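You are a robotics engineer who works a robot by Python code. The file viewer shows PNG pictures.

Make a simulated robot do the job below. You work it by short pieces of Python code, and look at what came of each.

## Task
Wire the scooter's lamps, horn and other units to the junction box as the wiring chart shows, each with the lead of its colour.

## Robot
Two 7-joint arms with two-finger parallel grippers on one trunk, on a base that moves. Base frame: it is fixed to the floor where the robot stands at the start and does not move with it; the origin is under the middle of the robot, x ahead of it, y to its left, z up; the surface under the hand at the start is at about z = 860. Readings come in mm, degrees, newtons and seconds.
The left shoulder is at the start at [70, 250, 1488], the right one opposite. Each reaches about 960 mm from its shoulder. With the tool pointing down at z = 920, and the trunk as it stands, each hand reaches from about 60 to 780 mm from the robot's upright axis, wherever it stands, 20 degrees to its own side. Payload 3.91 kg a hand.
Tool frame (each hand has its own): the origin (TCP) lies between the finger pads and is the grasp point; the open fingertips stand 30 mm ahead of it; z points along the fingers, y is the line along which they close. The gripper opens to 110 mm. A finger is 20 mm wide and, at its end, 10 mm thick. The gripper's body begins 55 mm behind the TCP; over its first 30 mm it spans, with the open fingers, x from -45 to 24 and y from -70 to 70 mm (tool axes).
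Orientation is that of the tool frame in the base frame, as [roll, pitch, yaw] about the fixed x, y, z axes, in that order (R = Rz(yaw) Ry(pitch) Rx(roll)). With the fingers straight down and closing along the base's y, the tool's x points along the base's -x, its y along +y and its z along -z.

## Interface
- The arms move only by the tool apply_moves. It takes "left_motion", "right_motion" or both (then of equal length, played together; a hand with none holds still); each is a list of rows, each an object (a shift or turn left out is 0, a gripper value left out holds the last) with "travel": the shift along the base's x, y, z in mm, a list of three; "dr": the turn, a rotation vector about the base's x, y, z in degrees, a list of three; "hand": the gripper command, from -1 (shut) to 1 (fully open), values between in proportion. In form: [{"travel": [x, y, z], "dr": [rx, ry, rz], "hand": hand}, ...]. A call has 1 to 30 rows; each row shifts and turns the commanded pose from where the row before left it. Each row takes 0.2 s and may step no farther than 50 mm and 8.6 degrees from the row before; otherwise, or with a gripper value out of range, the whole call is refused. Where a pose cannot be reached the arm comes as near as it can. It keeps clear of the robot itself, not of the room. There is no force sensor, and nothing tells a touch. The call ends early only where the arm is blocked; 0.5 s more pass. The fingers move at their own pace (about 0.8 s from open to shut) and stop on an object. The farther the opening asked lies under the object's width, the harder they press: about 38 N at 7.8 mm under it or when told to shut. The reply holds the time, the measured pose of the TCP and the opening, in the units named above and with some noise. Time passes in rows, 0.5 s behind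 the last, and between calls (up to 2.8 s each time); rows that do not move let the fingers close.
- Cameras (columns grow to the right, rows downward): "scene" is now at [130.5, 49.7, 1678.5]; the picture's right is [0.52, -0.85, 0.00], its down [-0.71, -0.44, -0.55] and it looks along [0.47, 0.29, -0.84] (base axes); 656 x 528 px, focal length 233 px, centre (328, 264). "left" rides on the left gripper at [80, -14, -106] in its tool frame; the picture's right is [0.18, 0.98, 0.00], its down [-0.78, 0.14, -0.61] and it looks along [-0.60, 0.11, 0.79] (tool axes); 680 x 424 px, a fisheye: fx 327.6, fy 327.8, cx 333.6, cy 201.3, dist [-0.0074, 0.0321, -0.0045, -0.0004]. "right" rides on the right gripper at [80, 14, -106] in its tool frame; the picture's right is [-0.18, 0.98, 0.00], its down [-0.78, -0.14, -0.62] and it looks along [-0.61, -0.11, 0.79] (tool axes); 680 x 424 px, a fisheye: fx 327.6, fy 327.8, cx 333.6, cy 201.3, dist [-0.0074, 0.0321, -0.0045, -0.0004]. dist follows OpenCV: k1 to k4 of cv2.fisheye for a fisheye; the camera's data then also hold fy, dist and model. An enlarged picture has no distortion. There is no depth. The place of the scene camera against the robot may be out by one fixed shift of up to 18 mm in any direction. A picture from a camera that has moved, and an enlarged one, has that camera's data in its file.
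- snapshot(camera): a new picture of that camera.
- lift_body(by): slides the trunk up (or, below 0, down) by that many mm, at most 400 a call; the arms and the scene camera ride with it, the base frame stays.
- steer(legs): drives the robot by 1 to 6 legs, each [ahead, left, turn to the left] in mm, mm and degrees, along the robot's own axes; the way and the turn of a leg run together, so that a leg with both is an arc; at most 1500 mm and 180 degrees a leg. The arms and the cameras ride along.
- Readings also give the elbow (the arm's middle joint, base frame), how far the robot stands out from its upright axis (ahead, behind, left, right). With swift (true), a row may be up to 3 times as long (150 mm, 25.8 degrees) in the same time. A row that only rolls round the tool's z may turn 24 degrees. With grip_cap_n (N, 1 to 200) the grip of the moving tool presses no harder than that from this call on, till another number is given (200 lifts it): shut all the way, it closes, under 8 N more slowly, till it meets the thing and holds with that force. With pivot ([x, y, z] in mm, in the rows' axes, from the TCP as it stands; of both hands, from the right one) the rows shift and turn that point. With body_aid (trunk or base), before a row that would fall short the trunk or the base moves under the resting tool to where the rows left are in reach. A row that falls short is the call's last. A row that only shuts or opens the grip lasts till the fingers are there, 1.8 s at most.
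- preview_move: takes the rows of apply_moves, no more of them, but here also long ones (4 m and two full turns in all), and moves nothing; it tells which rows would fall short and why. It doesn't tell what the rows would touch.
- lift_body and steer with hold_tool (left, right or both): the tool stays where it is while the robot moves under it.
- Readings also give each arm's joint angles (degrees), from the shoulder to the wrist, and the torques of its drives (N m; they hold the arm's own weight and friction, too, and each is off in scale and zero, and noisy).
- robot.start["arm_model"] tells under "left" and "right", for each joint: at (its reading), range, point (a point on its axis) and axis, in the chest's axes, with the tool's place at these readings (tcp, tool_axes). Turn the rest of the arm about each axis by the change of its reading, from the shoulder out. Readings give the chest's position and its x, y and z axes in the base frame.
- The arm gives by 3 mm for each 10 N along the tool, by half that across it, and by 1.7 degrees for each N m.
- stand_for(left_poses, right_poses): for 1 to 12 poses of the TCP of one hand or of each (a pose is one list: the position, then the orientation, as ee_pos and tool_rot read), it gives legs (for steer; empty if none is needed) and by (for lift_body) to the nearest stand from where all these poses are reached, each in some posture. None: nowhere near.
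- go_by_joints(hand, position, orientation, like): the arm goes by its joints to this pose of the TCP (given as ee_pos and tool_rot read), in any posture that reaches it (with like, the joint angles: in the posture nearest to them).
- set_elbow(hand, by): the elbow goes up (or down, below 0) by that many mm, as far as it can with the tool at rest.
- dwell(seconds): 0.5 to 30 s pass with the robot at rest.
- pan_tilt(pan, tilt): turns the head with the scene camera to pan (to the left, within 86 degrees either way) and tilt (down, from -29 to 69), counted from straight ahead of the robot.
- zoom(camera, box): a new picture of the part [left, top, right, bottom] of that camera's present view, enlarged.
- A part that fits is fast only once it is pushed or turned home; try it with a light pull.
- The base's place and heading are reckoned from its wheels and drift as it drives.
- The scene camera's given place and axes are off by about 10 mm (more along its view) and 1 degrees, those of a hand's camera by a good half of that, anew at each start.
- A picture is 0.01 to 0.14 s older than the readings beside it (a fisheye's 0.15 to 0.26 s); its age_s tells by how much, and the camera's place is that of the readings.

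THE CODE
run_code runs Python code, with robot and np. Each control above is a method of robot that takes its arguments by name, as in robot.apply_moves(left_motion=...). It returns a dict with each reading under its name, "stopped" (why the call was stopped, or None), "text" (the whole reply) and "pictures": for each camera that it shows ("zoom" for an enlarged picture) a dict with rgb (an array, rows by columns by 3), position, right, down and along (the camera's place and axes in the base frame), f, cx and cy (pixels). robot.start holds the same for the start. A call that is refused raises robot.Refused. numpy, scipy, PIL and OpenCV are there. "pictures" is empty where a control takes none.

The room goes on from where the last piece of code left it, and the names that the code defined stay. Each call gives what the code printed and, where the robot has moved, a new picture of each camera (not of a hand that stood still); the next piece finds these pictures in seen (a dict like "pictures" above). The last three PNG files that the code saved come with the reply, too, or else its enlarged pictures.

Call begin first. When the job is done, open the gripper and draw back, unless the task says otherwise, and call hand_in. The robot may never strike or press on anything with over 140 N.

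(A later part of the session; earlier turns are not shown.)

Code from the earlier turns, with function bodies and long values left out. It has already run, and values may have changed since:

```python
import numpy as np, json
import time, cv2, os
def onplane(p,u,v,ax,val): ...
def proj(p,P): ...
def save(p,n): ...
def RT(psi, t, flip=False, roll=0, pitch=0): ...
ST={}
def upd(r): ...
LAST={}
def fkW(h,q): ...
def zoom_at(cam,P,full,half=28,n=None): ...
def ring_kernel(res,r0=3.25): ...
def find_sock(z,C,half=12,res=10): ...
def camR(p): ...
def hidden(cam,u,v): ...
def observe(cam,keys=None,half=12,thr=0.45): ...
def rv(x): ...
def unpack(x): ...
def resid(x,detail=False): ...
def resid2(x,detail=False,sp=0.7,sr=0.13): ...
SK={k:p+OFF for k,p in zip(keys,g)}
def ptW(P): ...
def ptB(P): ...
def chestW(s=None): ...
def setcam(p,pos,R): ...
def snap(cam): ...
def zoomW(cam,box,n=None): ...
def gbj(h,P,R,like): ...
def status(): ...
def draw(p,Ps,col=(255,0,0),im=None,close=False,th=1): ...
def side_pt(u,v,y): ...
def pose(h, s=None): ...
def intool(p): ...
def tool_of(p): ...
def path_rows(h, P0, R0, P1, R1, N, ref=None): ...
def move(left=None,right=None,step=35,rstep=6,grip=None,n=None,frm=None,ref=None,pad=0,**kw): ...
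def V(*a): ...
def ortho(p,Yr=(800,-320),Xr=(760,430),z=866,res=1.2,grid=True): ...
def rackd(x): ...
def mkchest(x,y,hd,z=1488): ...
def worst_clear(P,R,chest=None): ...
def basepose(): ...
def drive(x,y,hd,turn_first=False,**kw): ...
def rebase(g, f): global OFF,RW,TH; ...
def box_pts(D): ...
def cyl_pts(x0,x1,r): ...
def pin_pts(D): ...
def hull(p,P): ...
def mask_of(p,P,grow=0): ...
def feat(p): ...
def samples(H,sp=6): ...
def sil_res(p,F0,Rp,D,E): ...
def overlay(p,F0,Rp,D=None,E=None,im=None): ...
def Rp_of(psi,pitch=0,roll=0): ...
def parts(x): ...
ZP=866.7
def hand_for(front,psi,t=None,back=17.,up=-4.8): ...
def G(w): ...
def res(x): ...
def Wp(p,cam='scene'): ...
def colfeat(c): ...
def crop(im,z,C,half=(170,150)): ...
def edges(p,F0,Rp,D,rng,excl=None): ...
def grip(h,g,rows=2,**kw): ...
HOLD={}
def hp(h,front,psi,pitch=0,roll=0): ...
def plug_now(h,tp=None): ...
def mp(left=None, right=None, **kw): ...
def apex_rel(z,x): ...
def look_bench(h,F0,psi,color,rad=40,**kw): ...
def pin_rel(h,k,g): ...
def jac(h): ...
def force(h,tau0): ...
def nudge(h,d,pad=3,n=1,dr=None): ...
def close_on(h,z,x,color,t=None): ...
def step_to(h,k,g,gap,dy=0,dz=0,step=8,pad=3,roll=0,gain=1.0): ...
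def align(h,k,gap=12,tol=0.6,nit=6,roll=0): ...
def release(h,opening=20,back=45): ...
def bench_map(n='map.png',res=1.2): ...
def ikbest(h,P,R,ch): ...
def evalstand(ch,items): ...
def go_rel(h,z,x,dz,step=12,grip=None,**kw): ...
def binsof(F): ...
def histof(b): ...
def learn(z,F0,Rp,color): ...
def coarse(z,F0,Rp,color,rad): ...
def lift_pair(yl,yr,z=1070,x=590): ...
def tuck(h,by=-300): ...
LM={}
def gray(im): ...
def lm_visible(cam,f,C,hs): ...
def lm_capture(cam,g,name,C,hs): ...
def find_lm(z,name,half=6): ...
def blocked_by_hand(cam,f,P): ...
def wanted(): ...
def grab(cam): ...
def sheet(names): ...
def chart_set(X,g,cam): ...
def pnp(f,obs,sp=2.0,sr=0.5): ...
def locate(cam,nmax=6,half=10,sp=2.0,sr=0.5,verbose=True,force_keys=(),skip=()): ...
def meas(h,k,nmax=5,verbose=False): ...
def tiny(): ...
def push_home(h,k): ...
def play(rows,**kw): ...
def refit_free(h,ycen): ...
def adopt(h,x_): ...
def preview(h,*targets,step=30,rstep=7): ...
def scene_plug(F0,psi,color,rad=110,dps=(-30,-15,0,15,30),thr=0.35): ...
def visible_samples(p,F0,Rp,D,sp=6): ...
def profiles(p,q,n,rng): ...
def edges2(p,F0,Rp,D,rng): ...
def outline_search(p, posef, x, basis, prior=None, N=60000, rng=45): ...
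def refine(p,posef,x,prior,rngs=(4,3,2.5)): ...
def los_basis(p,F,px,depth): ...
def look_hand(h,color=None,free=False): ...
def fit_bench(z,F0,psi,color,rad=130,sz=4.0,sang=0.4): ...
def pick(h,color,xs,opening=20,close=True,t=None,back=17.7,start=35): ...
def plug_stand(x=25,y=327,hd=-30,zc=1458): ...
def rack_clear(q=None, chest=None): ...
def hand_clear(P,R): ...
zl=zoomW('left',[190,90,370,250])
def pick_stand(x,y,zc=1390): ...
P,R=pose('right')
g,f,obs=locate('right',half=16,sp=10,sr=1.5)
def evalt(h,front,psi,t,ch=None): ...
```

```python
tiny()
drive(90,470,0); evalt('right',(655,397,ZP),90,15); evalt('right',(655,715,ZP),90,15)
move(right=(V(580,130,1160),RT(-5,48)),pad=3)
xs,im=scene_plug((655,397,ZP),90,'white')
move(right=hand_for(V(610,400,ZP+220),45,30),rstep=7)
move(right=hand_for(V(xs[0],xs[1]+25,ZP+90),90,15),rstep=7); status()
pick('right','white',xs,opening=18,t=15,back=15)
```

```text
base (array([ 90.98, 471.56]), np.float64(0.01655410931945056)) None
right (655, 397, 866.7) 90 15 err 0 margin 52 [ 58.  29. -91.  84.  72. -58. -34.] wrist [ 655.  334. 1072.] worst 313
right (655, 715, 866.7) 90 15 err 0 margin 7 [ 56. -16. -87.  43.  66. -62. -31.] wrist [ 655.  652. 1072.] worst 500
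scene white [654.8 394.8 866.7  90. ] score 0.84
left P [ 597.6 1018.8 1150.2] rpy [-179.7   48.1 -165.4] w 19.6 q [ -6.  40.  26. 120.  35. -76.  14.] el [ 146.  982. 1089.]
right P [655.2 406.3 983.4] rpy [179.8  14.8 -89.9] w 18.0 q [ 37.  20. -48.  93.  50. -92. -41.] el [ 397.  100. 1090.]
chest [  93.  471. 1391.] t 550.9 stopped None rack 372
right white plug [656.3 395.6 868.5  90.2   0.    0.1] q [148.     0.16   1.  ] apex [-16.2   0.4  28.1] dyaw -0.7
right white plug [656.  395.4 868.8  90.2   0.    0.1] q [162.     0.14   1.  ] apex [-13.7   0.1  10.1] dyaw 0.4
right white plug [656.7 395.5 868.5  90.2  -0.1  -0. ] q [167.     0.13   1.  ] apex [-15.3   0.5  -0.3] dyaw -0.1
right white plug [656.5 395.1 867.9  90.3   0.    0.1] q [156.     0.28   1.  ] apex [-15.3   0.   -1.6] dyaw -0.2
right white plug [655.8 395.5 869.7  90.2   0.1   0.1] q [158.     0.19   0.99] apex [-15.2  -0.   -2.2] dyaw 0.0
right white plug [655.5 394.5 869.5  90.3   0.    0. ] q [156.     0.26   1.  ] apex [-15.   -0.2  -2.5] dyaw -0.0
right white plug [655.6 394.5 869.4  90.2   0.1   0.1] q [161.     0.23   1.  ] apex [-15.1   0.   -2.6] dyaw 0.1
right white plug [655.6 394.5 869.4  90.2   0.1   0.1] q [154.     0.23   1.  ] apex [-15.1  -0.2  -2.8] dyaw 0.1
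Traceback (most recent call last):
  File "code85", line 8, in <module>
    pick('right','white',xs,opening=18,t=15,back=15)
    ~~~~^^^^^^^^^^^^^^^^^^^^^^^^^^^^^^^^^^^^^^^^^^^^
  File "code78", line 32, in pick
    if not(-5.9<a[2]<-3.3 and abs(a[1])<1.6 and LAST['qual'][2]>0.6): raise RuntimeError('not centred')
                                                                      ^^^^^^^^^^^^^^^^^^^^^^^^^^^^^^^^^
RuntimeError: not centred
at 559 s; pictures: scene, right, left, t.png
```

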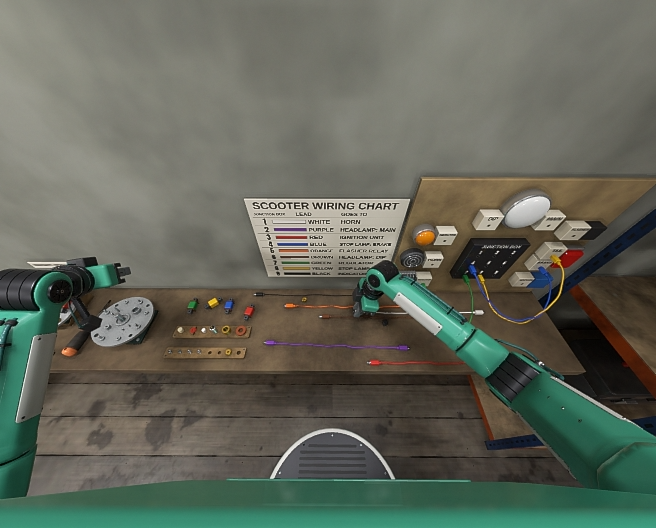

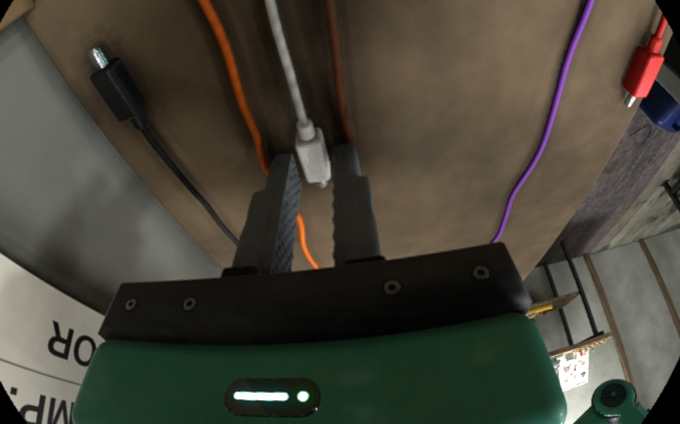

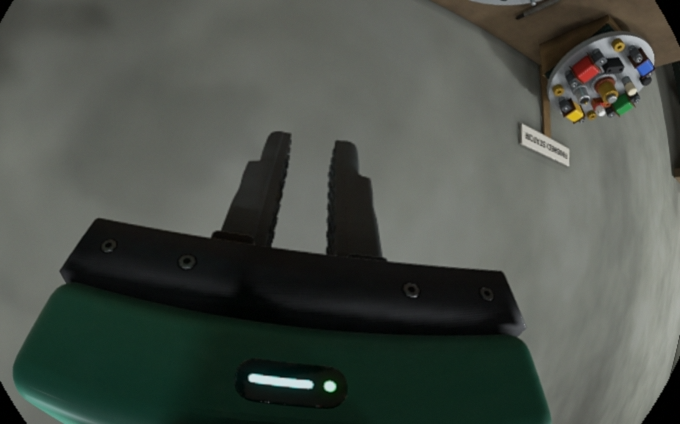

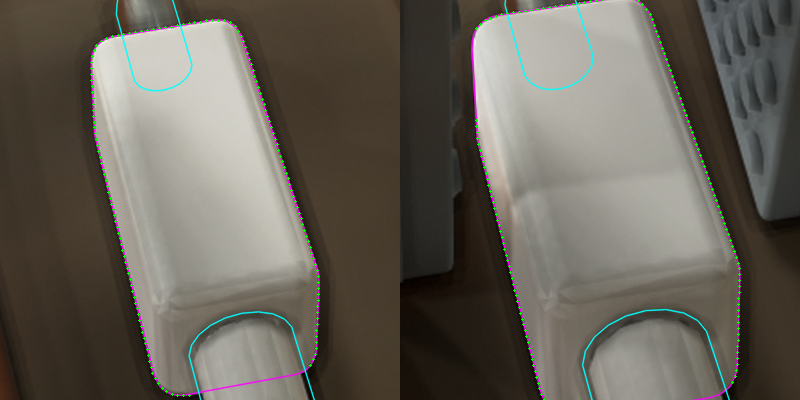

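```python
tiny(); tau0=np.array(ST['right_joint torques'])
for d in(5,4,3):
    nudge('right',[0,0,d]); x,z,im=look_bench('right',LAST['pick'][1][:3],90.2,'white',rad=45); print(force('right',tau0))
    if apex_rel(z,x)[2]>-1.2: break
def pick(h,color,xs,opening=20,close=True,t=None,back=17.7,start=35,up=-4.8):
    ims=[]; kw=dict(t=t,back=back,up=up)
    try:
        P,R=hand_for(V(xs[0],xs[1],ZP+start),xs[3],**kw); move(**{h:(P,R)},step=25,grip={h:G(opening)},pad=3)
        x,z,im=look_bench(h,V(xs[0],xs[1],ZP),xs[3],color,rad=130); ims.append(im); owed=0
        for i,dz in enumerate((15,4,0,0,0,0,0)):
            q=LAST['qual']
            if q[0]<35 or q[2]<0.6 or abs(x[2]-ZP)>9: ims.append(im); raise RuntimeError('poor fit')
            a=apex_rel(z,x)
            if dz==0 and -0.6<a[2]-up<1.1 and abs(a[1])<1.0 and abs(a[0]+back)<1.0: break
            if i>2 and a[2]-up>0.9: owed+=a[2]-up
            if owed>3: nudge(h,[0,0,owed+1]); ims.append(im); raise RuntimeError('descent stalled; eased off')
            if dz<14 and a[2]>5 and abs(a[1])>2.2: go_rel(h,z,x,a[2]-up,**kw); x,z,im=look_bench(h,x[:3],x[3],color,rad=60)
            go_rel(h,z,x,dz,step=10 if dz else 3,**kw)
            x,z,im=look_bench(h,x[:3],x[3],color,rad=95 if dz else 45)
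        ims.append(im); LAST['pick']=(z,x); a=apex_rel(z,x)
        if not(-1.1<a[2]-up<1.5 and abs(a[1])<1.6 and LAST['qual'][2]>0.6): raise RuntimeError('not centred')
        if close: ims.append(close_on(h,z,x,color,t))
    finally:
        if ims: save(np.hstack(ims),'t.png')
a=apex_rel(z,x); print(a)
if -1.5<a[2]<1.5: save(close_on('right',z,x,'white',15),'t.png')
```

```text
right white plug [655.6 394.5 869.4  90.3   0.    0. ] q [158.     0.28   1.  ] apex [-15.1   0.   -2.4] dyaw -0.0
[-2.05 -1.1   8.04]
right white plug [655.7 394.8 868.2  90.1   0.   -0.1] q [168.     0.22   1.  ] apex [-15.    0.2  -1.9] dyaw 0.0
[-4.35 -2.77 16.08]
right white plug [656.9 394.4 868.4  90.3   0.   -0. ] q [148.     0.33   1.  ] apex [-14.7  -0.2  -1.2] dyaw -0.1
[-5.97 -3.67 20.94]
[-14.68  -0.22  -1.24]
right white in hand: front [14.41 -0.35  1.27] y/p/r [-0.2  0.2  0. ] q [88.    0.22  1.  ] w 10.7
at 563 s; pictures: scene, right, t.png
```

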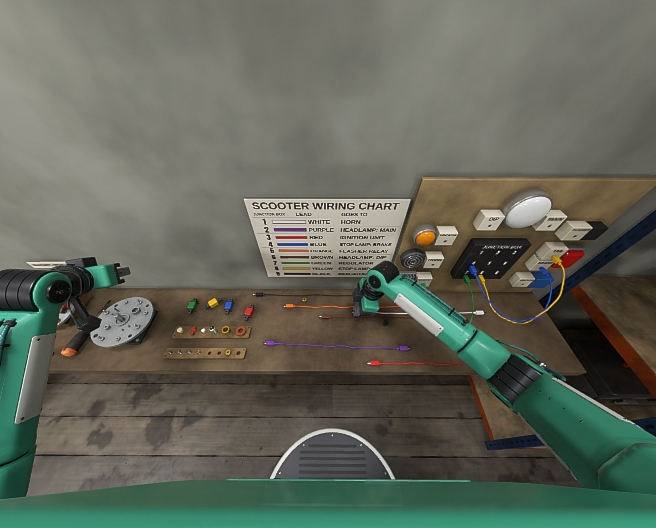

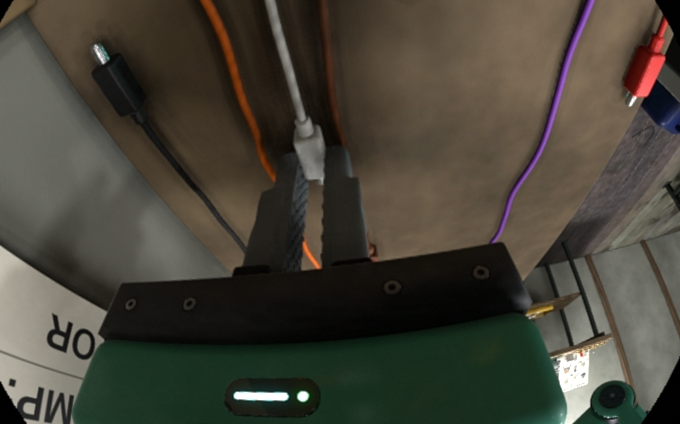

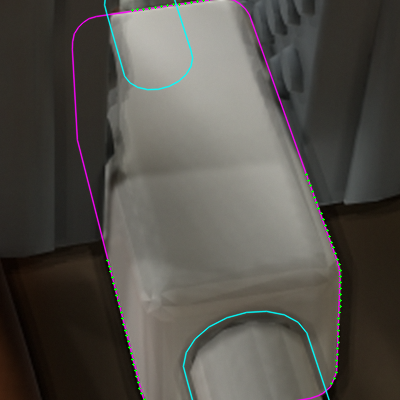

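```python
tiny()
mp(right=((656,400,ZP+28),90),step=10)
mp(right=((656,712,ZP+28),90),step=25); status()
mp(right=((655,717,ZP+1.0),90),step=7,pad=2)
release('right',opening=17,back=45)
move(right=hand_for(V(610,560,ZP+200),45,35),rstep=7)
move(right=hand_for(V(600,150,ZP+260),-10),rstep=7,pad=2)
bench_map('t.png'); status()
```

```text
left P [ 598.5 1018.7 1149.2] rpy [-179.7   48.  -165.5] w 19.6 q [ -6.  40.  26. 120.  35. -76.  14.] el [ 142.  984. 1088.]
right P [656.9 700.1 925.9] rpy [-179.9   15.1  -89.8] w 10.7 q [ 50. -15. -70.  50.  49. -72. -32.] el [ 455.  341. 1150.]
chest [  94.  472. 1391.] t 568.0 stopped None rack 504
left P [ 598.9 1018.1 1149.6] rpy [-179.7   48.  -165.5] w 19.6 q [ -6.  40.  26. 120.  35. -76.  14.] el [ 144.  980. 1089.]
right P [ 566.5  155.9 1150.7] rpy [179.9  48.  170.2] w 16.9 q [  9.  53. -22. 141.  16. -87.  58.] el [ 218.  -99. 1151.]
chest [  92.  469. 1392.] t 578.3 stopped None rack 180
at 578 s; pictures: scene, right, t.png
```

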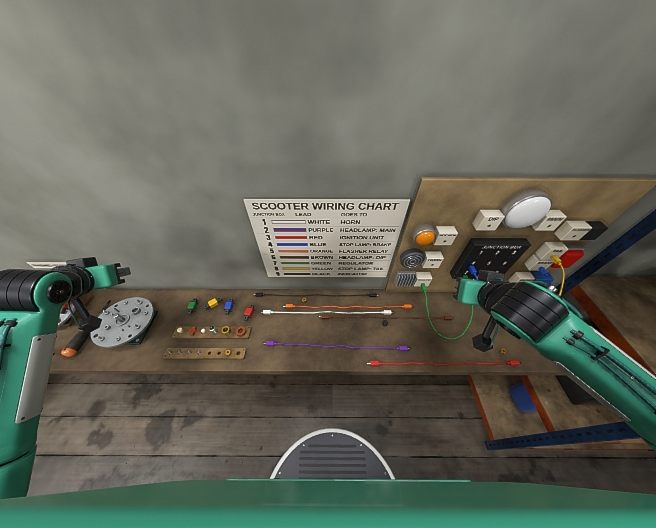

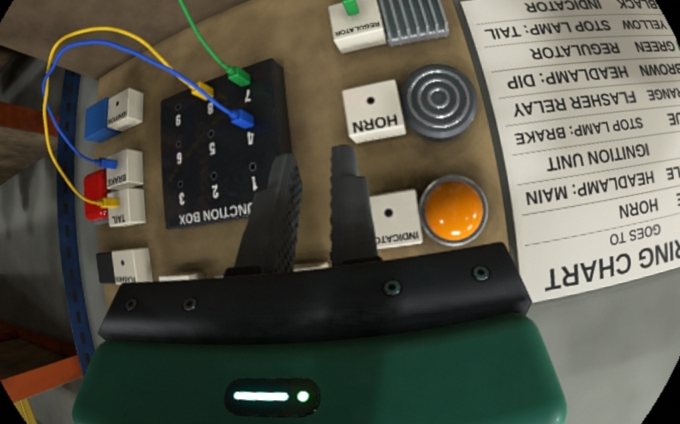

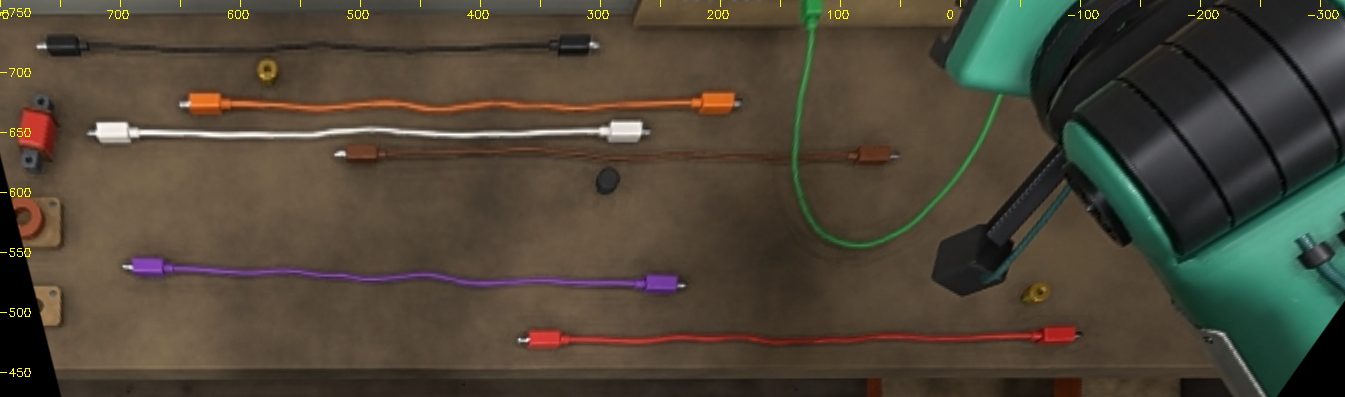

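```python
tiny()
xr,im=scene_plug((655,266,ZP),-90,'white'); xl,im=scene_plug((655,716,ZP),90,'white')
drive(80,535,0); tuck('right',-200)
T1=hand_for(V(625,290,ZP+160),-45); T2=hand_for(V(xr[0],xr[1]+5,ZP+70),-90)
print(preview('right',T1,T2,hand_for(xr[:3],-90)))
move(right=T1,rstep=7); move(right=T2,rstep=7); status()
pick('right','white',xr,opening=15.5,up=-4.4)
```

```text
scene white [654.9 267.  866.7 -90. ] score 0.86
scene white [653.8 717.9 866.7  90. ] score 0.85
base (array([ 78.46, 530.69]), np.float64(0.01655410931945056)) None
every row is in reach
left P [ 586.7 1083.3 1148.9] rpy [-179.7   48.  -165.6] w 19.6 q [ -6.  40.  26. 120.  35. -76.  14.] el [ 132. 1043. 1088.]
right P [655.6 303.4 959.1] rpy [-179.6   48.3   90.7] w 16.9 q [  19.   -9.  -13.   82.  -54. -108.   90.] el [ 298.  346. 1023.]
chest [  82.  535. 1392.] t 586.1 stopped None rack 567
right white plug [654.3 270.1 867.5 -90.3   0.1   0.3] q [127.     0.28   0.95] apex [-13.6  -0.2  29.4] dyaw 0.0
right white plug [655.  268.6 868.  -90.1   0.4   0.1] q [117.     0.22   0.9 ] apex [-19.1  -0.1  10.9] dyaw -0.1
right white plug [654.7 268.2 866.5 -89.5   0.4  -0. ] q [83.    0.56  0.74] apex [-19.2   0.1  -1.2] dyaw -0.7
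right white plug [654.2 268.  866.3 -89.2   0.3  -0.1] q [75.    0.44  0.7 ] apex [-19.4  -0.   -2.9] dyaw -0.5
right white plug [653.9 267.6 867.  -88.9   0.3  -0.1] q [70.    0.37  0.72] apex [-18.   -0.2  -4.7] dyaw -0.2
right white in hand: front [17.1  -0.6   5.05] y/p/r [0.1 0.6 0. ] q [38.    0.39  0.92] w 10.6
at 593 s; pictures: scene, right, left, t.png
```

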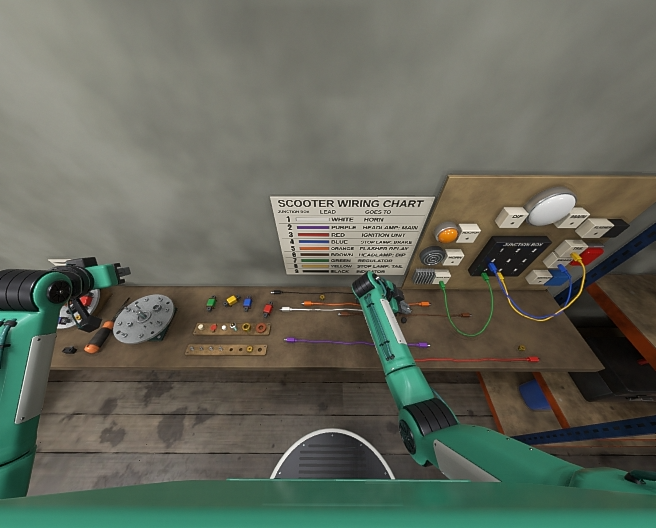

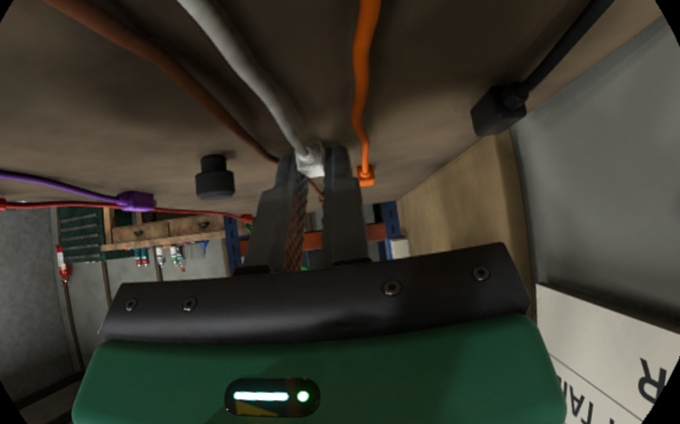

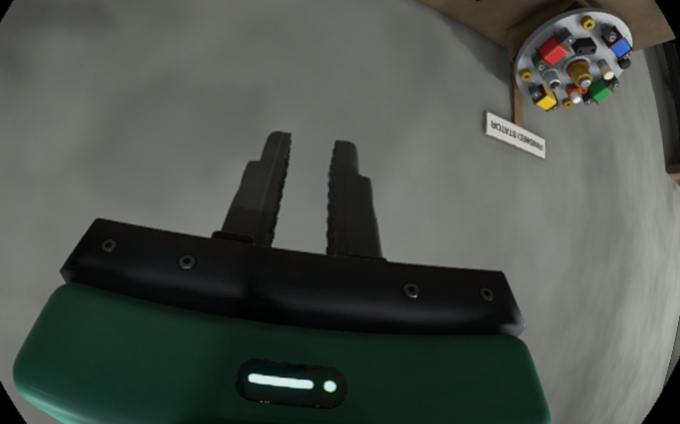

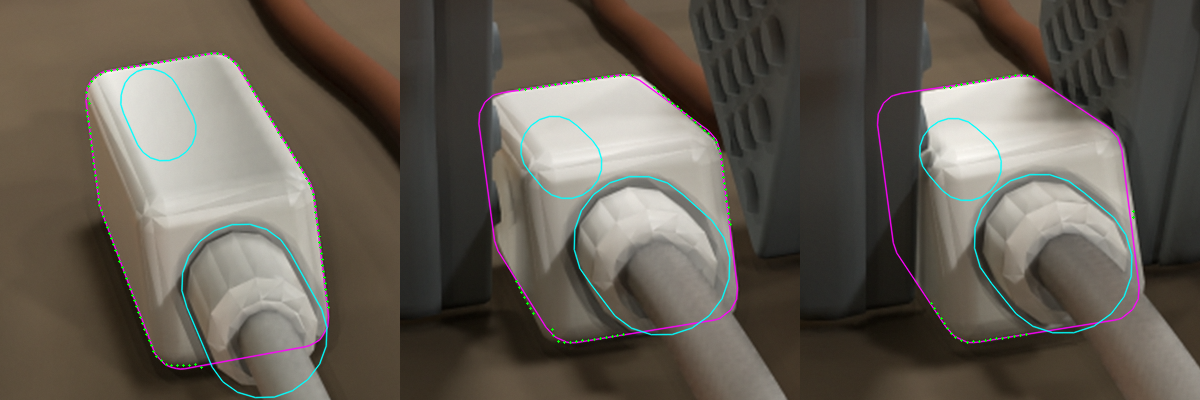

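```python
tiny()
mp(right=((655,274,ZP+38),-90),step=12)
mp(right=((668,288,ZP+65),-52),step=15,pad=2); look_hand('right')
xl,im=scene_plug(xl[:3],90,'white')
drive(85,440,0,hold_tool='right')
T1=hand_for(V(620,760,ZP+170),50); T2=hand_for(V(xl[0],xl[1]+5,ZP+70),xl[3])
print(preview('left',T1,T2,hand_for(xl[:3],xl[3])))
move(left=T1,rstep=7); move(left=T2,rstep=7); status()
pick('left','white',xl,opening=19)
```

```text
right white in hand: front [16.89 -0.56  5.  ] y/p/r [0.4 0.2 0.2] q [40.    0.13  0.98] w 10.6
scene white [654.4 713.6 866.7  90. ] score 0.81
base (array([ 82.31, 442.99]), np.float64(-0.28344589068055015)) None
every row is in reach
left P [656.  685.  960.8] rpy [179.7  48.  -90. ] w 19.6 q [  18.   -9.  -11.   83.  -55. -108.   88.] el [ 301.  624. 1023.]
right P [648.9 314.3 953.6] rpy [179.7  48.4 127.6] w 10.6 q [ 10.  -6. -29.  93. -48. -93.  74.] el [ 243.  246. 1004.]
chest [  89.  444. 1390.] t 603.0 stopped None rack 477
left white plug [655.  713.5 867.6  88.6   0.3   0.2] q [127.     0.26   0.97] apex [-17.4  -0.2  29.4] dyaw 1.1
left white plug [656.3 714.2 867.   88.5   0.3  -0.4] q [124.     0.22   0.94] apex [-18.2   0.8  10.1] dyaw -0.2
left white plug [655.5 714.1 868.3  88.7  -0.1  -0. ] q [124.     0.58   0.91] apex [-17.9  -0.9  -1.3] dyaw 0.2
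left white plug [656.2 714.9 868.   88.7  -0.2   0. ] q [126.     0.42   0.89] apex [-17.3  -0.6  -4.5] dyaw -0.3
left white in hand: front [16.34  0.04  5.04] y/p/r [ 0.   0.  -0.5] q [76.    0.21  0.87] w 10.8
at 609 s; pictures: scene, right, left, t.png
```

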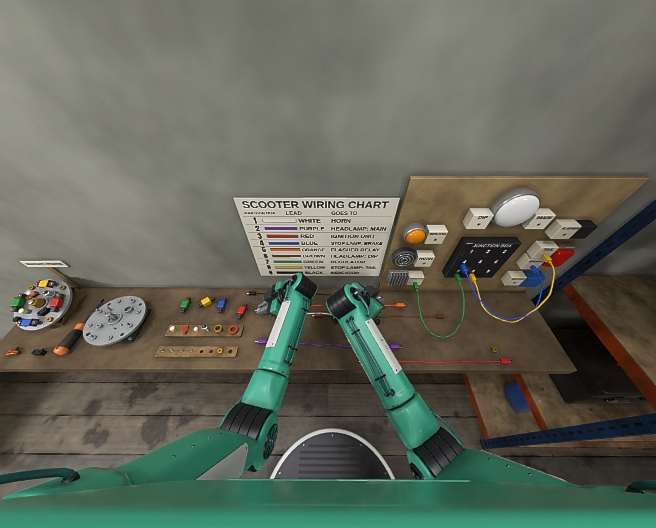

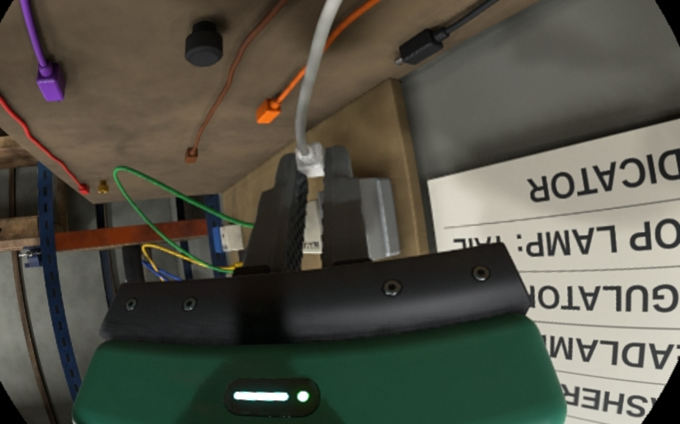

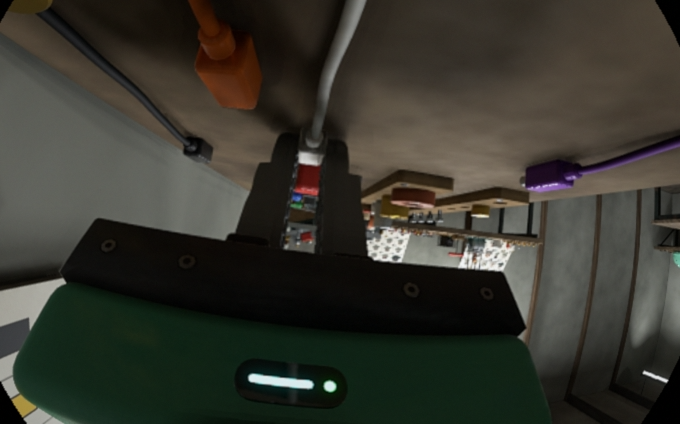

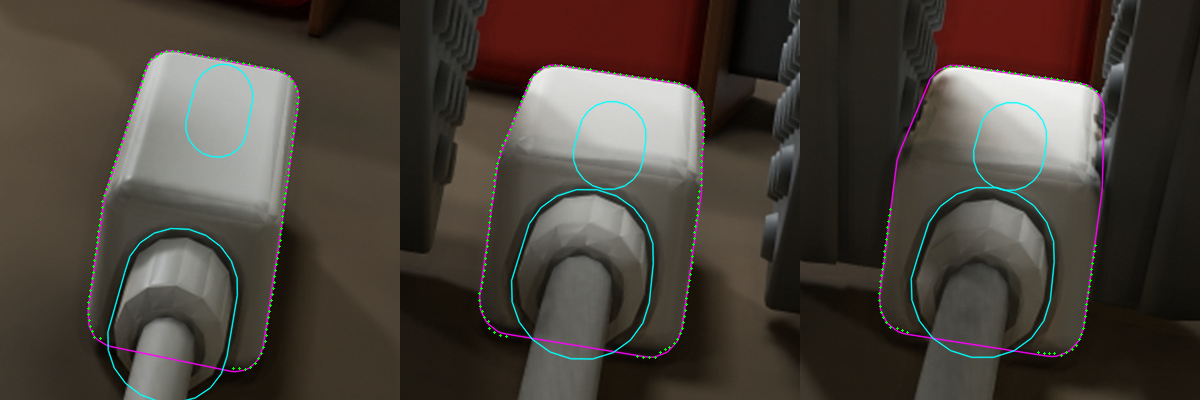

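```python
tiny()
lift_pair(500,270,z=1090,x=610)
mp(left=((610,380,1110),0),right=((610,170,1120),0),step=25)
plug_stand(45,360,-12,1430); status()
g,f,obs=locate('right',half=16,sp=10,sr=1.5); rebase(g,f)
mp(left=((625,180,1110),0),right=((625,-10,1150),0),step=25)
mp(left=(SK['horn']+V(-45,0,0),0),right=((640,-10,1140),0),step=15,pad=3); status()
save(np.hstack([look_hand('left'),look_hand('right')]),'t.png')
align('left','horn'); push_home('left','horn'); release('left')
move(left=(V(590,320,1140),RT(-15,48)))
mp(right=(SK['j1']+V(-45,0,0),0),step=15,pad=3)
```

```text
base (array([ 45.32, 359.  ]), np.float64(0.1165541093194502)) None
base (array([ 43.1 , 360.89]), np.float64(-12.38344589068055)) None
left P [ 579.   381.5 1132.5] rpy [178.8  47.9 179.3] w 10.8 q [ 10.   8. -33. 127. -22. -96.  38.] el [ 262.  615. 1041.]
right P [ 579.5  171.3 1140.5] rpy [-179.8   48.1  179.7] w 10.6 q [ 17.   9. -33. 121.  -2. -85.  24.] el [ 179.   21. 1050.]
chest [  53.  360. 1427.] t 622.9 stopped None rack 304
right pnp ['horn', 'j1', 'j9', 'flash', 'c6', 'j3'] d [ 0.77  2.22 -1.04 -0.02 -0.    0.17] res [0.   0.01 0.02 0.03 0.07 0.02] failed []
rebase: yaw 0.17 shift [ 0.77  2.22 -1.04]
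left P [ 637.4  171.6 1079.3] rpy [179.3  48.2 179.5] w 10.8 q [ 27.  -8. -48.  89. -27. -87.  56.] el [ 342.  487. 1086.]
right P [ 605.1   -9.3 1161.7] rpy [-179.9   48.1  179.8] w 10.6 q [ 19.  24. -14. 117.  22. -79.  14.] el [ 164.  -79. 1086.]
chest [  53.  359. 1428.] t 627.5 stopped None rack 209
left white in hand: front [16.74  0.03  4.9 ] y/p/r [ 0.1 -0.4  0.2] q [75.    0.28  0.97] w 10.8
right white in hand: front [17.07 -0.52  4.9 ] y/p/r [ 0.4  0.1 -0.1] q [39.    0.28  0.81] w 10.6
left horn front [-44.27   0.83   0.48] tip [0.85 0.58] rpy [ 0.8 -0.6  0.1] j1 regL j9 j3 c6 e0.04
left horn front [-12.81  -0.56   0.54] tip [-0.61  0.5 ] rpy [ 0.1  0.3 -0.3] j1 regL j9 c6 d7 e0.05
left horn front [-11.13  -0.04   0.27] tip [-0.    0.28] rpy [ 0.1 -0.1  0.2] j1 regL j9 c6 d7 e0.07
left horn front [-7.42 -0.   -0.09] tip [ 0.03 -0.08] rpy [ 0.1 -0.1  0.2] j1 regL j9 c6 d7 e0.05
   cmd -5.5 force [ 3.  -1.  -0.7]
left horn front [-4.08 -0.01 -0.04] tip [ 0.04 -0.08] rpy [0.2 0.3 0.3] j1 regL c6 d7 j5 e0.02
   cmd 0.5 force [10.7 -3.  -0.4]
left horn front [0.08 0.   0.02] tip [ 0.04 -0.05] rpy [0.2 0.4 0.3] j1 regL c6 d7 j5 e0.05
   cmd 4.5 force [11.6 -2.8  0.7]
left horn front [ 0.09 -0.    0.03] tip [ 0.04 -0.06] rpy [0.2 0.6 0.3] j1 regL c6 d7 j5 e0.03
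   cmd 7.0 force [15.7 -3.2  1. ]
left horn front [-0.02  0.07 -0.06] tip [0.09 0.01] rpy [ 0.  -0.5  0.1] j1 regL c6 d7 j5 e0.03
   pull test: moved -0.11 force [-5.9  1.4 -0.8]
at 642 s; pictures: scene, right, left, t.png
```

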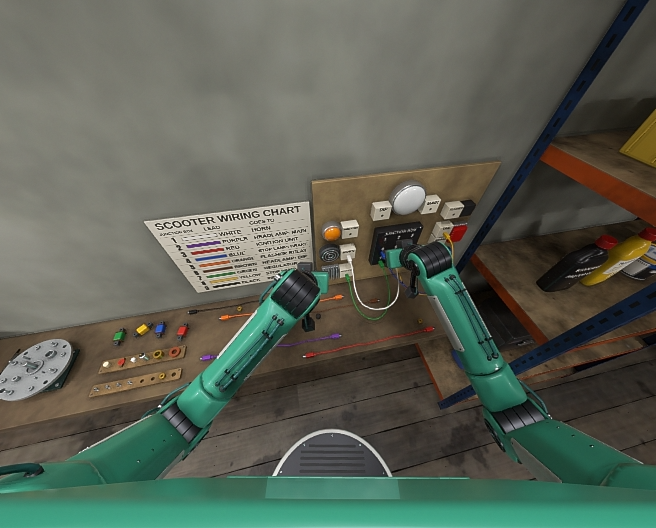

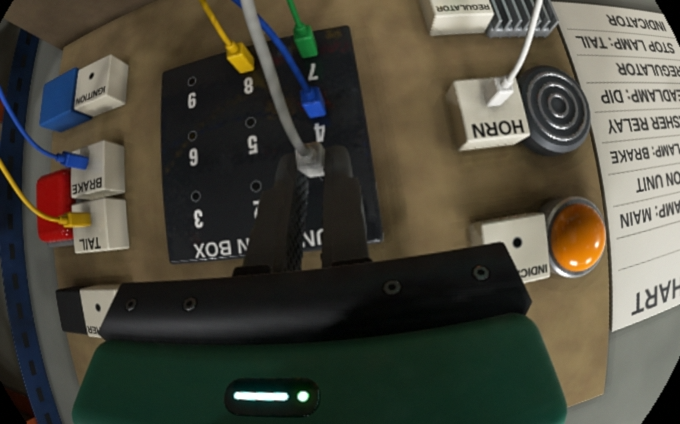

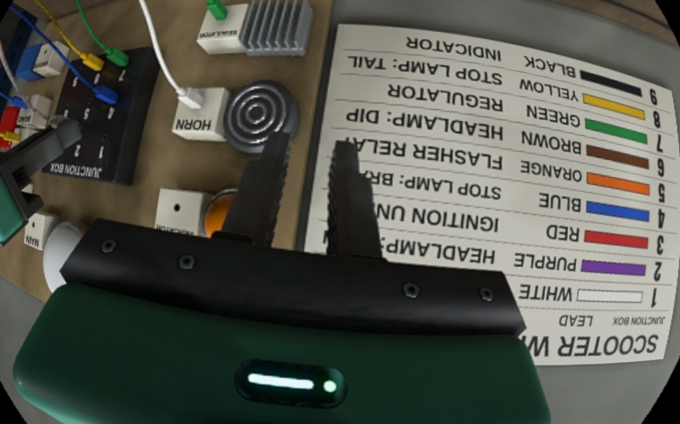

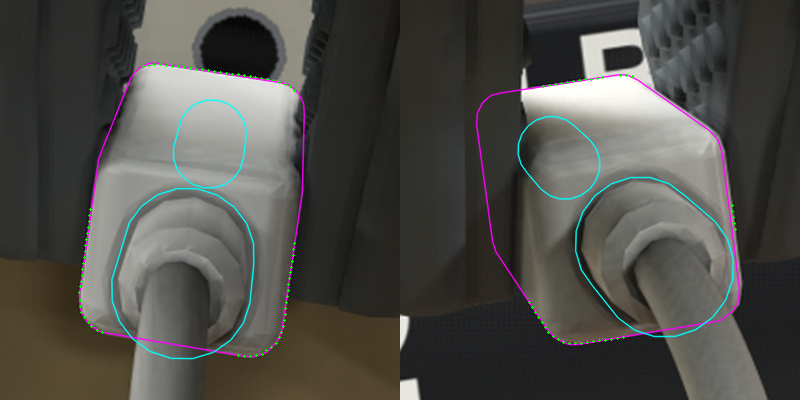

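```python
tiny(); look_hand('right')
align('right','j1'); push_home('right','j1'); release('right')
move(right=(V(580,60,1200),RT(0,48)))
move(right=(V(570,20,1300),RT(0,50)),pad=3); g=grab('right')
move(right=(V(570,-60,1290),RT(0,50)),pad=3); g=grab('right'); print(list(LM)[-8:])
for n,C,hs in [('jbL',V(715,40,1129),(9,7)),('jbR',V(715,-40,1129),(9,7))]: lm_capture('right',g,n,C,hs)
status(); save(sheet([n for n in LM if n[0] in 'fmij' or n[:2]=='di']),'t.png')
```

```text
right white in hand: front [16.86 -0.57  4.92] y/p/r [0.4 0.2 0.3] q [41.    0.12  0.98] w 10.6
right j1 front [-44.04   2.48   1.39] tip [2.51 1.36] rpy [0.1 0.2 0.1] j5 hornR tailL ign d3 e0.22
right j1 front [-12.51  -0.09   0.06] tip [-0.07  0.1 ] rpy [ 0.1 -0.3  0.1] j2 hornR flash j9 ign e0.06
right j1 front [-5.85 -0.01 -0.2 ] tip [-0.01 -0.18] rpy [ 0.  -0.2  0. ] j2 hornR flash j9 ign e0.05
   cmd -5.5 force [2.1 1.7 0.8]
right j1 front [-2.49 -0.04 -0.18] tip [-0.04 -0.21] rpy [0.  0.2 0. ] j2 hornR flash j9 ign e0.05
   cmd 0.5 force [8.4 1.7 1.9]
right j1 front [ 0.89 -0.06 -0.23] tip [-0.04 -0.25] rpy [0.  0.1 0.1] j2 hornR flash j9 ign e0.08
   cmd 4.5 force [10.6  1.2  0.5]
right j1 front [ 0.9  -0.07 -0.23] tip [-0.04 -0.28] rpy [-0.   0.3  0.2] j2 hornR flash j9 ign e0.06
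   cmd 7.0 force [18.   1.2  0.1]
right j1 front [ 0.89 -0.04 -0.27] tip [-0.04 -0.18] rpy [-0.  -0.6 -0. ] j2 hornR flash j9 ign e0.05
   pull test: moved -0.01 force [-6.   2.2 -0.1]
right pnp ['dip', 'main', 'd2', 'ind', 'tailL', 'flash'] d [ 0.54 -0.38  0.86  0.05 -0.05  0.13] res [0.02 0.05 0.3  0.03 0.17 0.06] failed []
right pnp ['main', 'dip', 'j3', 'tailR', 'ind', 'flashL'] d [ 0.85 -2.44  0.56 -0.02  0.16  0.21] res [0.03 0.03 0.05 0.22 0.01 0.07] failed []
['indL', 'indR', 'flashL', 'flashR', 'mainL', 'mainR', 'dipL', 'dipR']
left P [ 589.4  319.4 1139.7] rpy [-179.6   47.7  165.5] w 19.7 q [ 19.  12. -40. 123.  -8. -92.  39.] el [ 323.  631. 1060.]
right P [ 569.3  -60.  1288. ] rpy [-180.    50.  -179.9] w 19.8 q [ 27.  27.  -2. 124.  33. -95.  10.] el [ 202. -114. 1116.]
chest [  53.  361. 1428.] t 656.0 stopped None rack 169
at 656 s; pictures: scene, right, t.png
```

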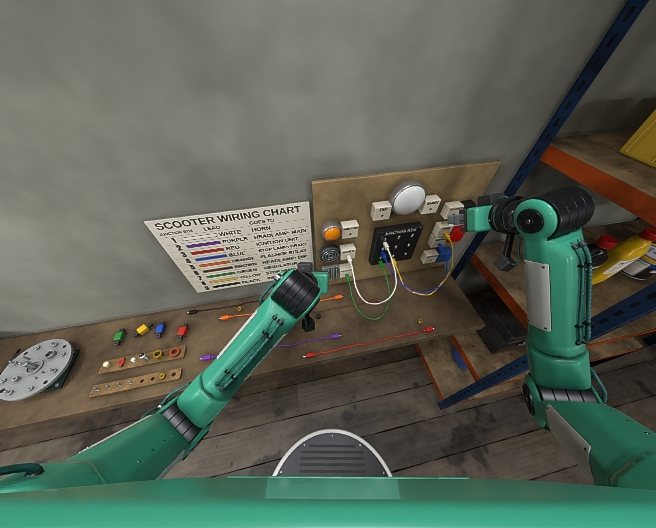

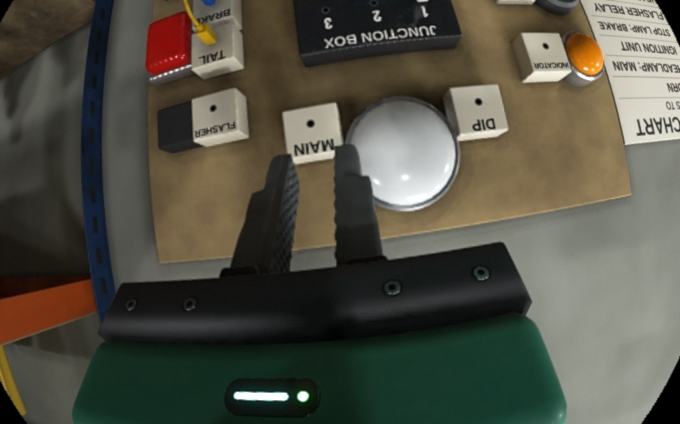

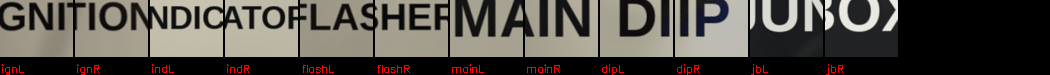

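```python
tiny()
move(right=(V(570,120,1200),RT(0,48)),left=(V(580,520,1150),RT(0,48)))
pick_stand(80,520)
move(left=(V(590,850,1100),RT(20,48)),right=(V(600,300,1100),RT(0,48)),pad=3)
g,f,obs=locate('right',half=16,sp=10,sr=1.5); rebase(g,f)
for h,cs_ in(('left',[(97,220),(505,272)]),('right',[(122,283),(502,243)])):
    f=intool(snap(h)); print(h,[onplane(f,u,v,2,-55) for u,v in cs_])
move(right=hand_for(V(700,335,ZP+75),-30,35),pad=3); status()
f=snap('right'); z=zoom_at('right',V(735,325,ZP),f,half=56)
x,E,q=fit_bench(z,V(727,310,ZP),-90,'black',rad=130); print(x,q)
im=overlay(z,x[:3],Rp_of(*x[3:]),E=E)
for X in(750,755,760): im=draw(z,[[X,280,x[2]-6],[X,380,x[2]-6]],(255,255,0),im)
save(im[::-1,::-1],'t.png')
```

```text
base (array([ 48.19, 360.95]), np.float64(0.08272114442093859)) None
base (array([ 75.58, 519.11]), np.float64(-0.017278855579062835)) None
right pnp ['hornL', 'd1', 'c6', 'regL', 'c0', 'j9'] d [ 0.16  0.91 -0.55 -0.03  0.07 -0.04] res [0.05 0.05 0.07 0.06 0.09 0.02] failed []
rebase: yaw -0.04 shift [ 0.16  0.91 -0.55]
left [array([ 21.82, -54.12, -55.  ]), array([ 22.9 ,  54.67, -55.  ])]
right [array([ 22.93, -53.24, -55.  ]), array([ 22.53,  53.85, -55.  ])]
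left P [ 589.9  851.2 1100.6] rpy [-179.9   48.1 -160.2] w 19.7 q [  2.  32. -12. 132.   1. -88.  44.] el [ 184.  980. 1052.]
right P [677.5 349.4 967.6] rpy [-179.6   34.9  149.9] w 19.8 q [ 13.   1. -21.  99. -21. -89.  48.] el [ 258.  268. 1006.]
chest [  82.  522. 1391.] t 669.8 stopped None rack 540
[724.61 311.96 867.47 -87.3    0.01  -0.02] (91, 1.02954991384928, 0.5760869565217391)
at 670 s; pictures: scene, right, left, t.png
```

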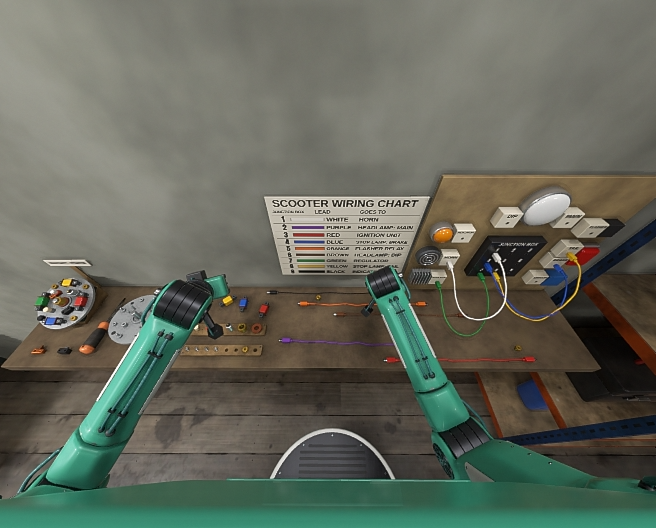

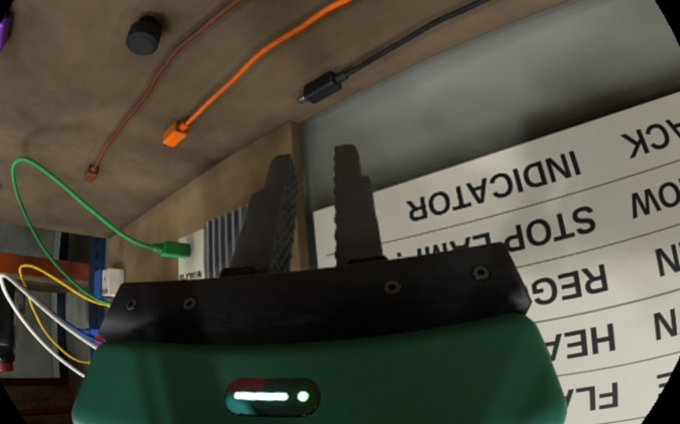

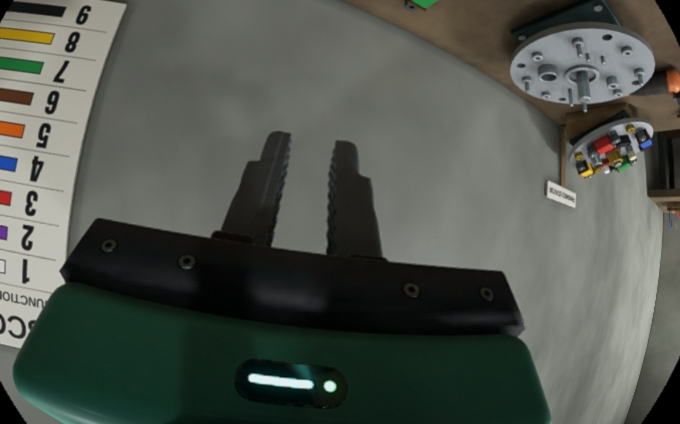

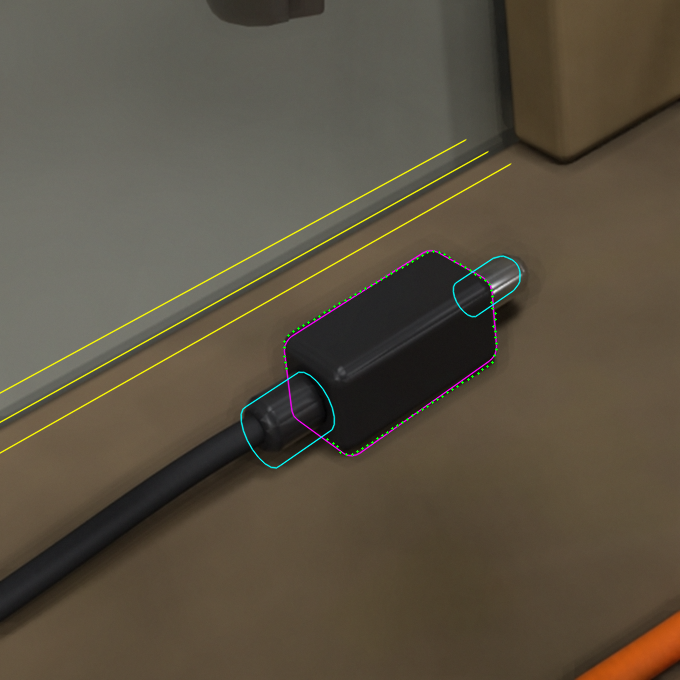

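```python
tiny()
def diag_pose(x,dpsi,dz,t=50,fwd=0.0,up=-4.6,side=0):
    c=x[:3]+Rp_of(x[3])@V(-13,0,0); ps=x[3]+dpsi
    return hand_for(c+V(0,0,dz)+Rp_of(ps)@V(0,side,0),ps,t,back=-fwd,up=up)
def diag_rel(z,x,dpsi):
    tP,tR=tool_of(z); c=x[:3]+Rp_of(x[3])@V(-13,0,0); return Rp_of(x[3]+dpsi).T@(tP+tR@V(10,0,30)-c)
def wall_x(P,R,w):
    pts_=np.array([[sx*10,sy*(w/2+10),30] for sx in(-1,1) for sy in(-1,1)]+[[sx*22,sy*57,zz] for sx in(-1,1) for sy in(-1,1) for zz in(-55,-98)],float)@R.T+P
    return pts_[:4,0].max(),pts_[4:,0].max()
x=V(725,312,867,-89,0,0); ims=[]
P,R=diag_pose(x,45,35); print(wall_x(P,R,29)); move(right=(P,R),step=12,grip={'right':G(29)},pad=3)
x,z,im=look_bench('right',x[:3],x[3],'black',rad=130); ims.append(im); print(diag_rel(z,x,45))
if LAST['qual'][2]>0.55:
    P,R=diag_pose(x,45,15); print(wall_x(P,R,29)); move(right=(P,R),frm={'right':tool_of(z)},step=8,pad=3)
    x,z,im=look_bench('right',x[:3],x[3],'black',rad=60); ims.append(im); print(diag_rel(z,x,45))
save(np.hstack(ims),'t.png')
```

```text
(np.float64(751.0399030088023), np.float64(732.3259607535467))
right black plug [723.9 314.9 867.  -88.7   0.2  -0.2] q [147.     0.37   0.87] apex [-11.6   0.9  29.5] dyaw 44.9
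[ 1.58 -0.34 29.5 ]
(np.float64(749.7740169764851), np.float64(730.6789320031916))
right black plug [725.  315.3 866.7 -88.3   0.1  -0.1] q [152.     0.57   0.81] apex [-13.    0.4  10.5] dyaw 44.5
[ 0.34  0.29 10.53]
at 673 s; pictures: scene, right, t.png
```

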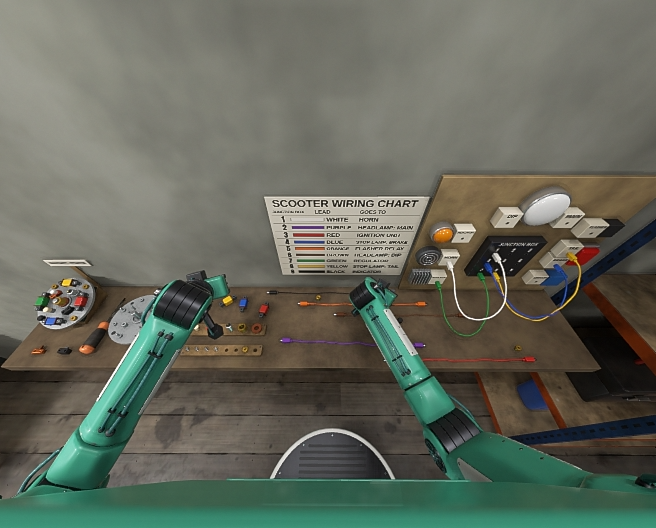

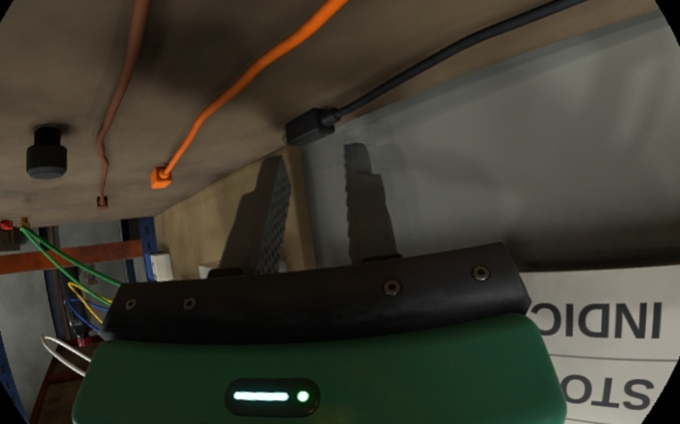

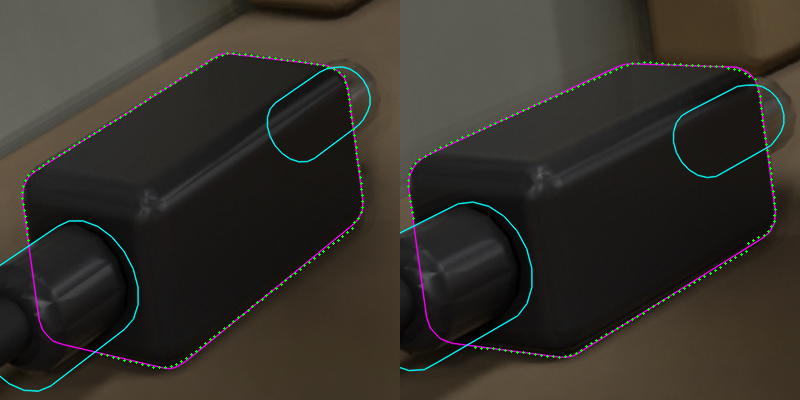

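```python
tiny(); ims=[]
def diag_down(h,x,z,dpsi,color='black'):
    ims=[]
    for dz in(7,2,0):
        P,R=diag_pose(x,dpsi,dz); move(**{h:(P,R)},frm={h:tool_of(z)},step=5,pad=3)
        x,z,im=look_bench(h,x[:3],x[3],color,rad=0); a=diag_rel(z,x,dpsi); print('  rel',a)
        if LAST['qual'][2]<0.45 or a[2]>dz-4.6+2.0: save(im,'t.png'); raise RuntimeError('check')
    return x,z,im
x,z,im=diag_down('right',x,z,45); ims.append(im)
tP,tR=tool_of(z); HOLD['right']=dict(F=tR.T@(x[:3]-tP),R=tR.T@Rp_of(x[3]),t=50,color='black')
grip('right',-1,rows=4); print(ST['right_gripper_width'])
f=intool(snap('right')); z2=intool(zoom_at('right',HOLD['right']['F']+HOLD['right']['R']@V(-13,0,0),f,half=44))
ims.append(crop(overlay(z2,HOLD['right']['F'],HOLD['right']['R']),z2,HOLD['right']['F']+HOLD['right']['R']@V(-13,0,0),(200,200))); save(np.hstack(ims),'t.png')
```

```text
right black plug [723.7 314.3 868.6 -88.3   0.    0.1] q [156.     0.73   0.76] apex [-12.3  -0.7   1.6] dyaw 45.0
  rel [ 0.05 -0.98  1.61]
right black plug [724.9 314.5 868.8 -88.    0.1   0.1] q [157.     0.66   0.89] apex [-13.1   1.   -3. ] dyaw 44.8
  rel [ 0.62  0.73 -2.96]
right black plug [724.3 315.6 868.6 -87.3  -0.1  -0. ] q [159.     0.78   0.81] apex [-12.1   0.2  -4.2] dyaw 44.5
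  rel [ 0.81 -0.48 -4.22]
10.9
at 677 s; pictures: scene, right, t.png
```

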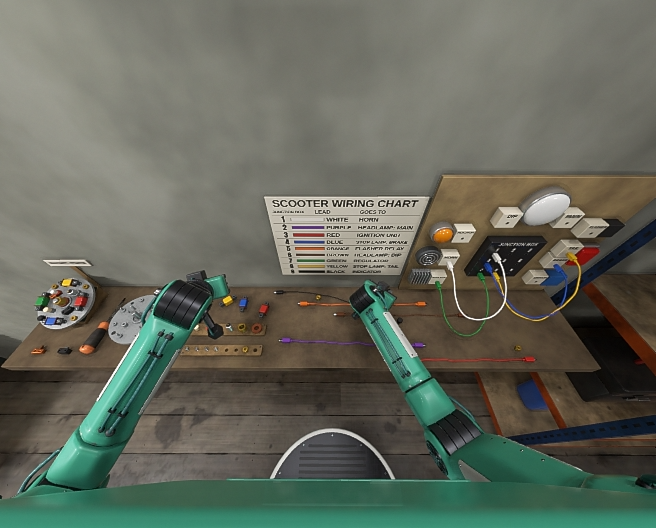

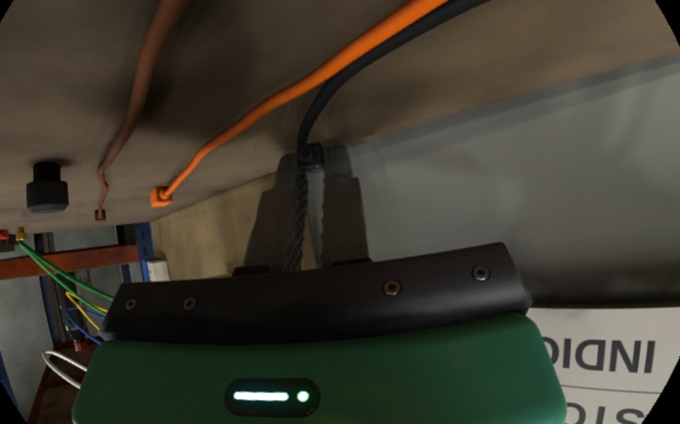

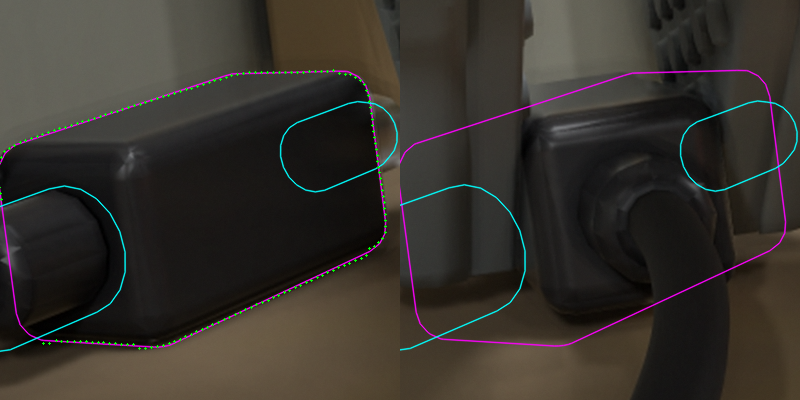

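```python
f=snap('scene'); u,v=proj(f,[715,590,866])[0]
z=zoomW('scene',[u-55,v-35,u+55,v+35]); o=ortho(z,Yr=(790,400),Xr=(765,640),res=3.2)
save(np.vstack([o,cv2.copyMakeBorder(z['rgb'][130:400],0,0,0,o.shape[1]-656,0)]),'t.png')
```

```text
at 677 s; pictures: t.png
```

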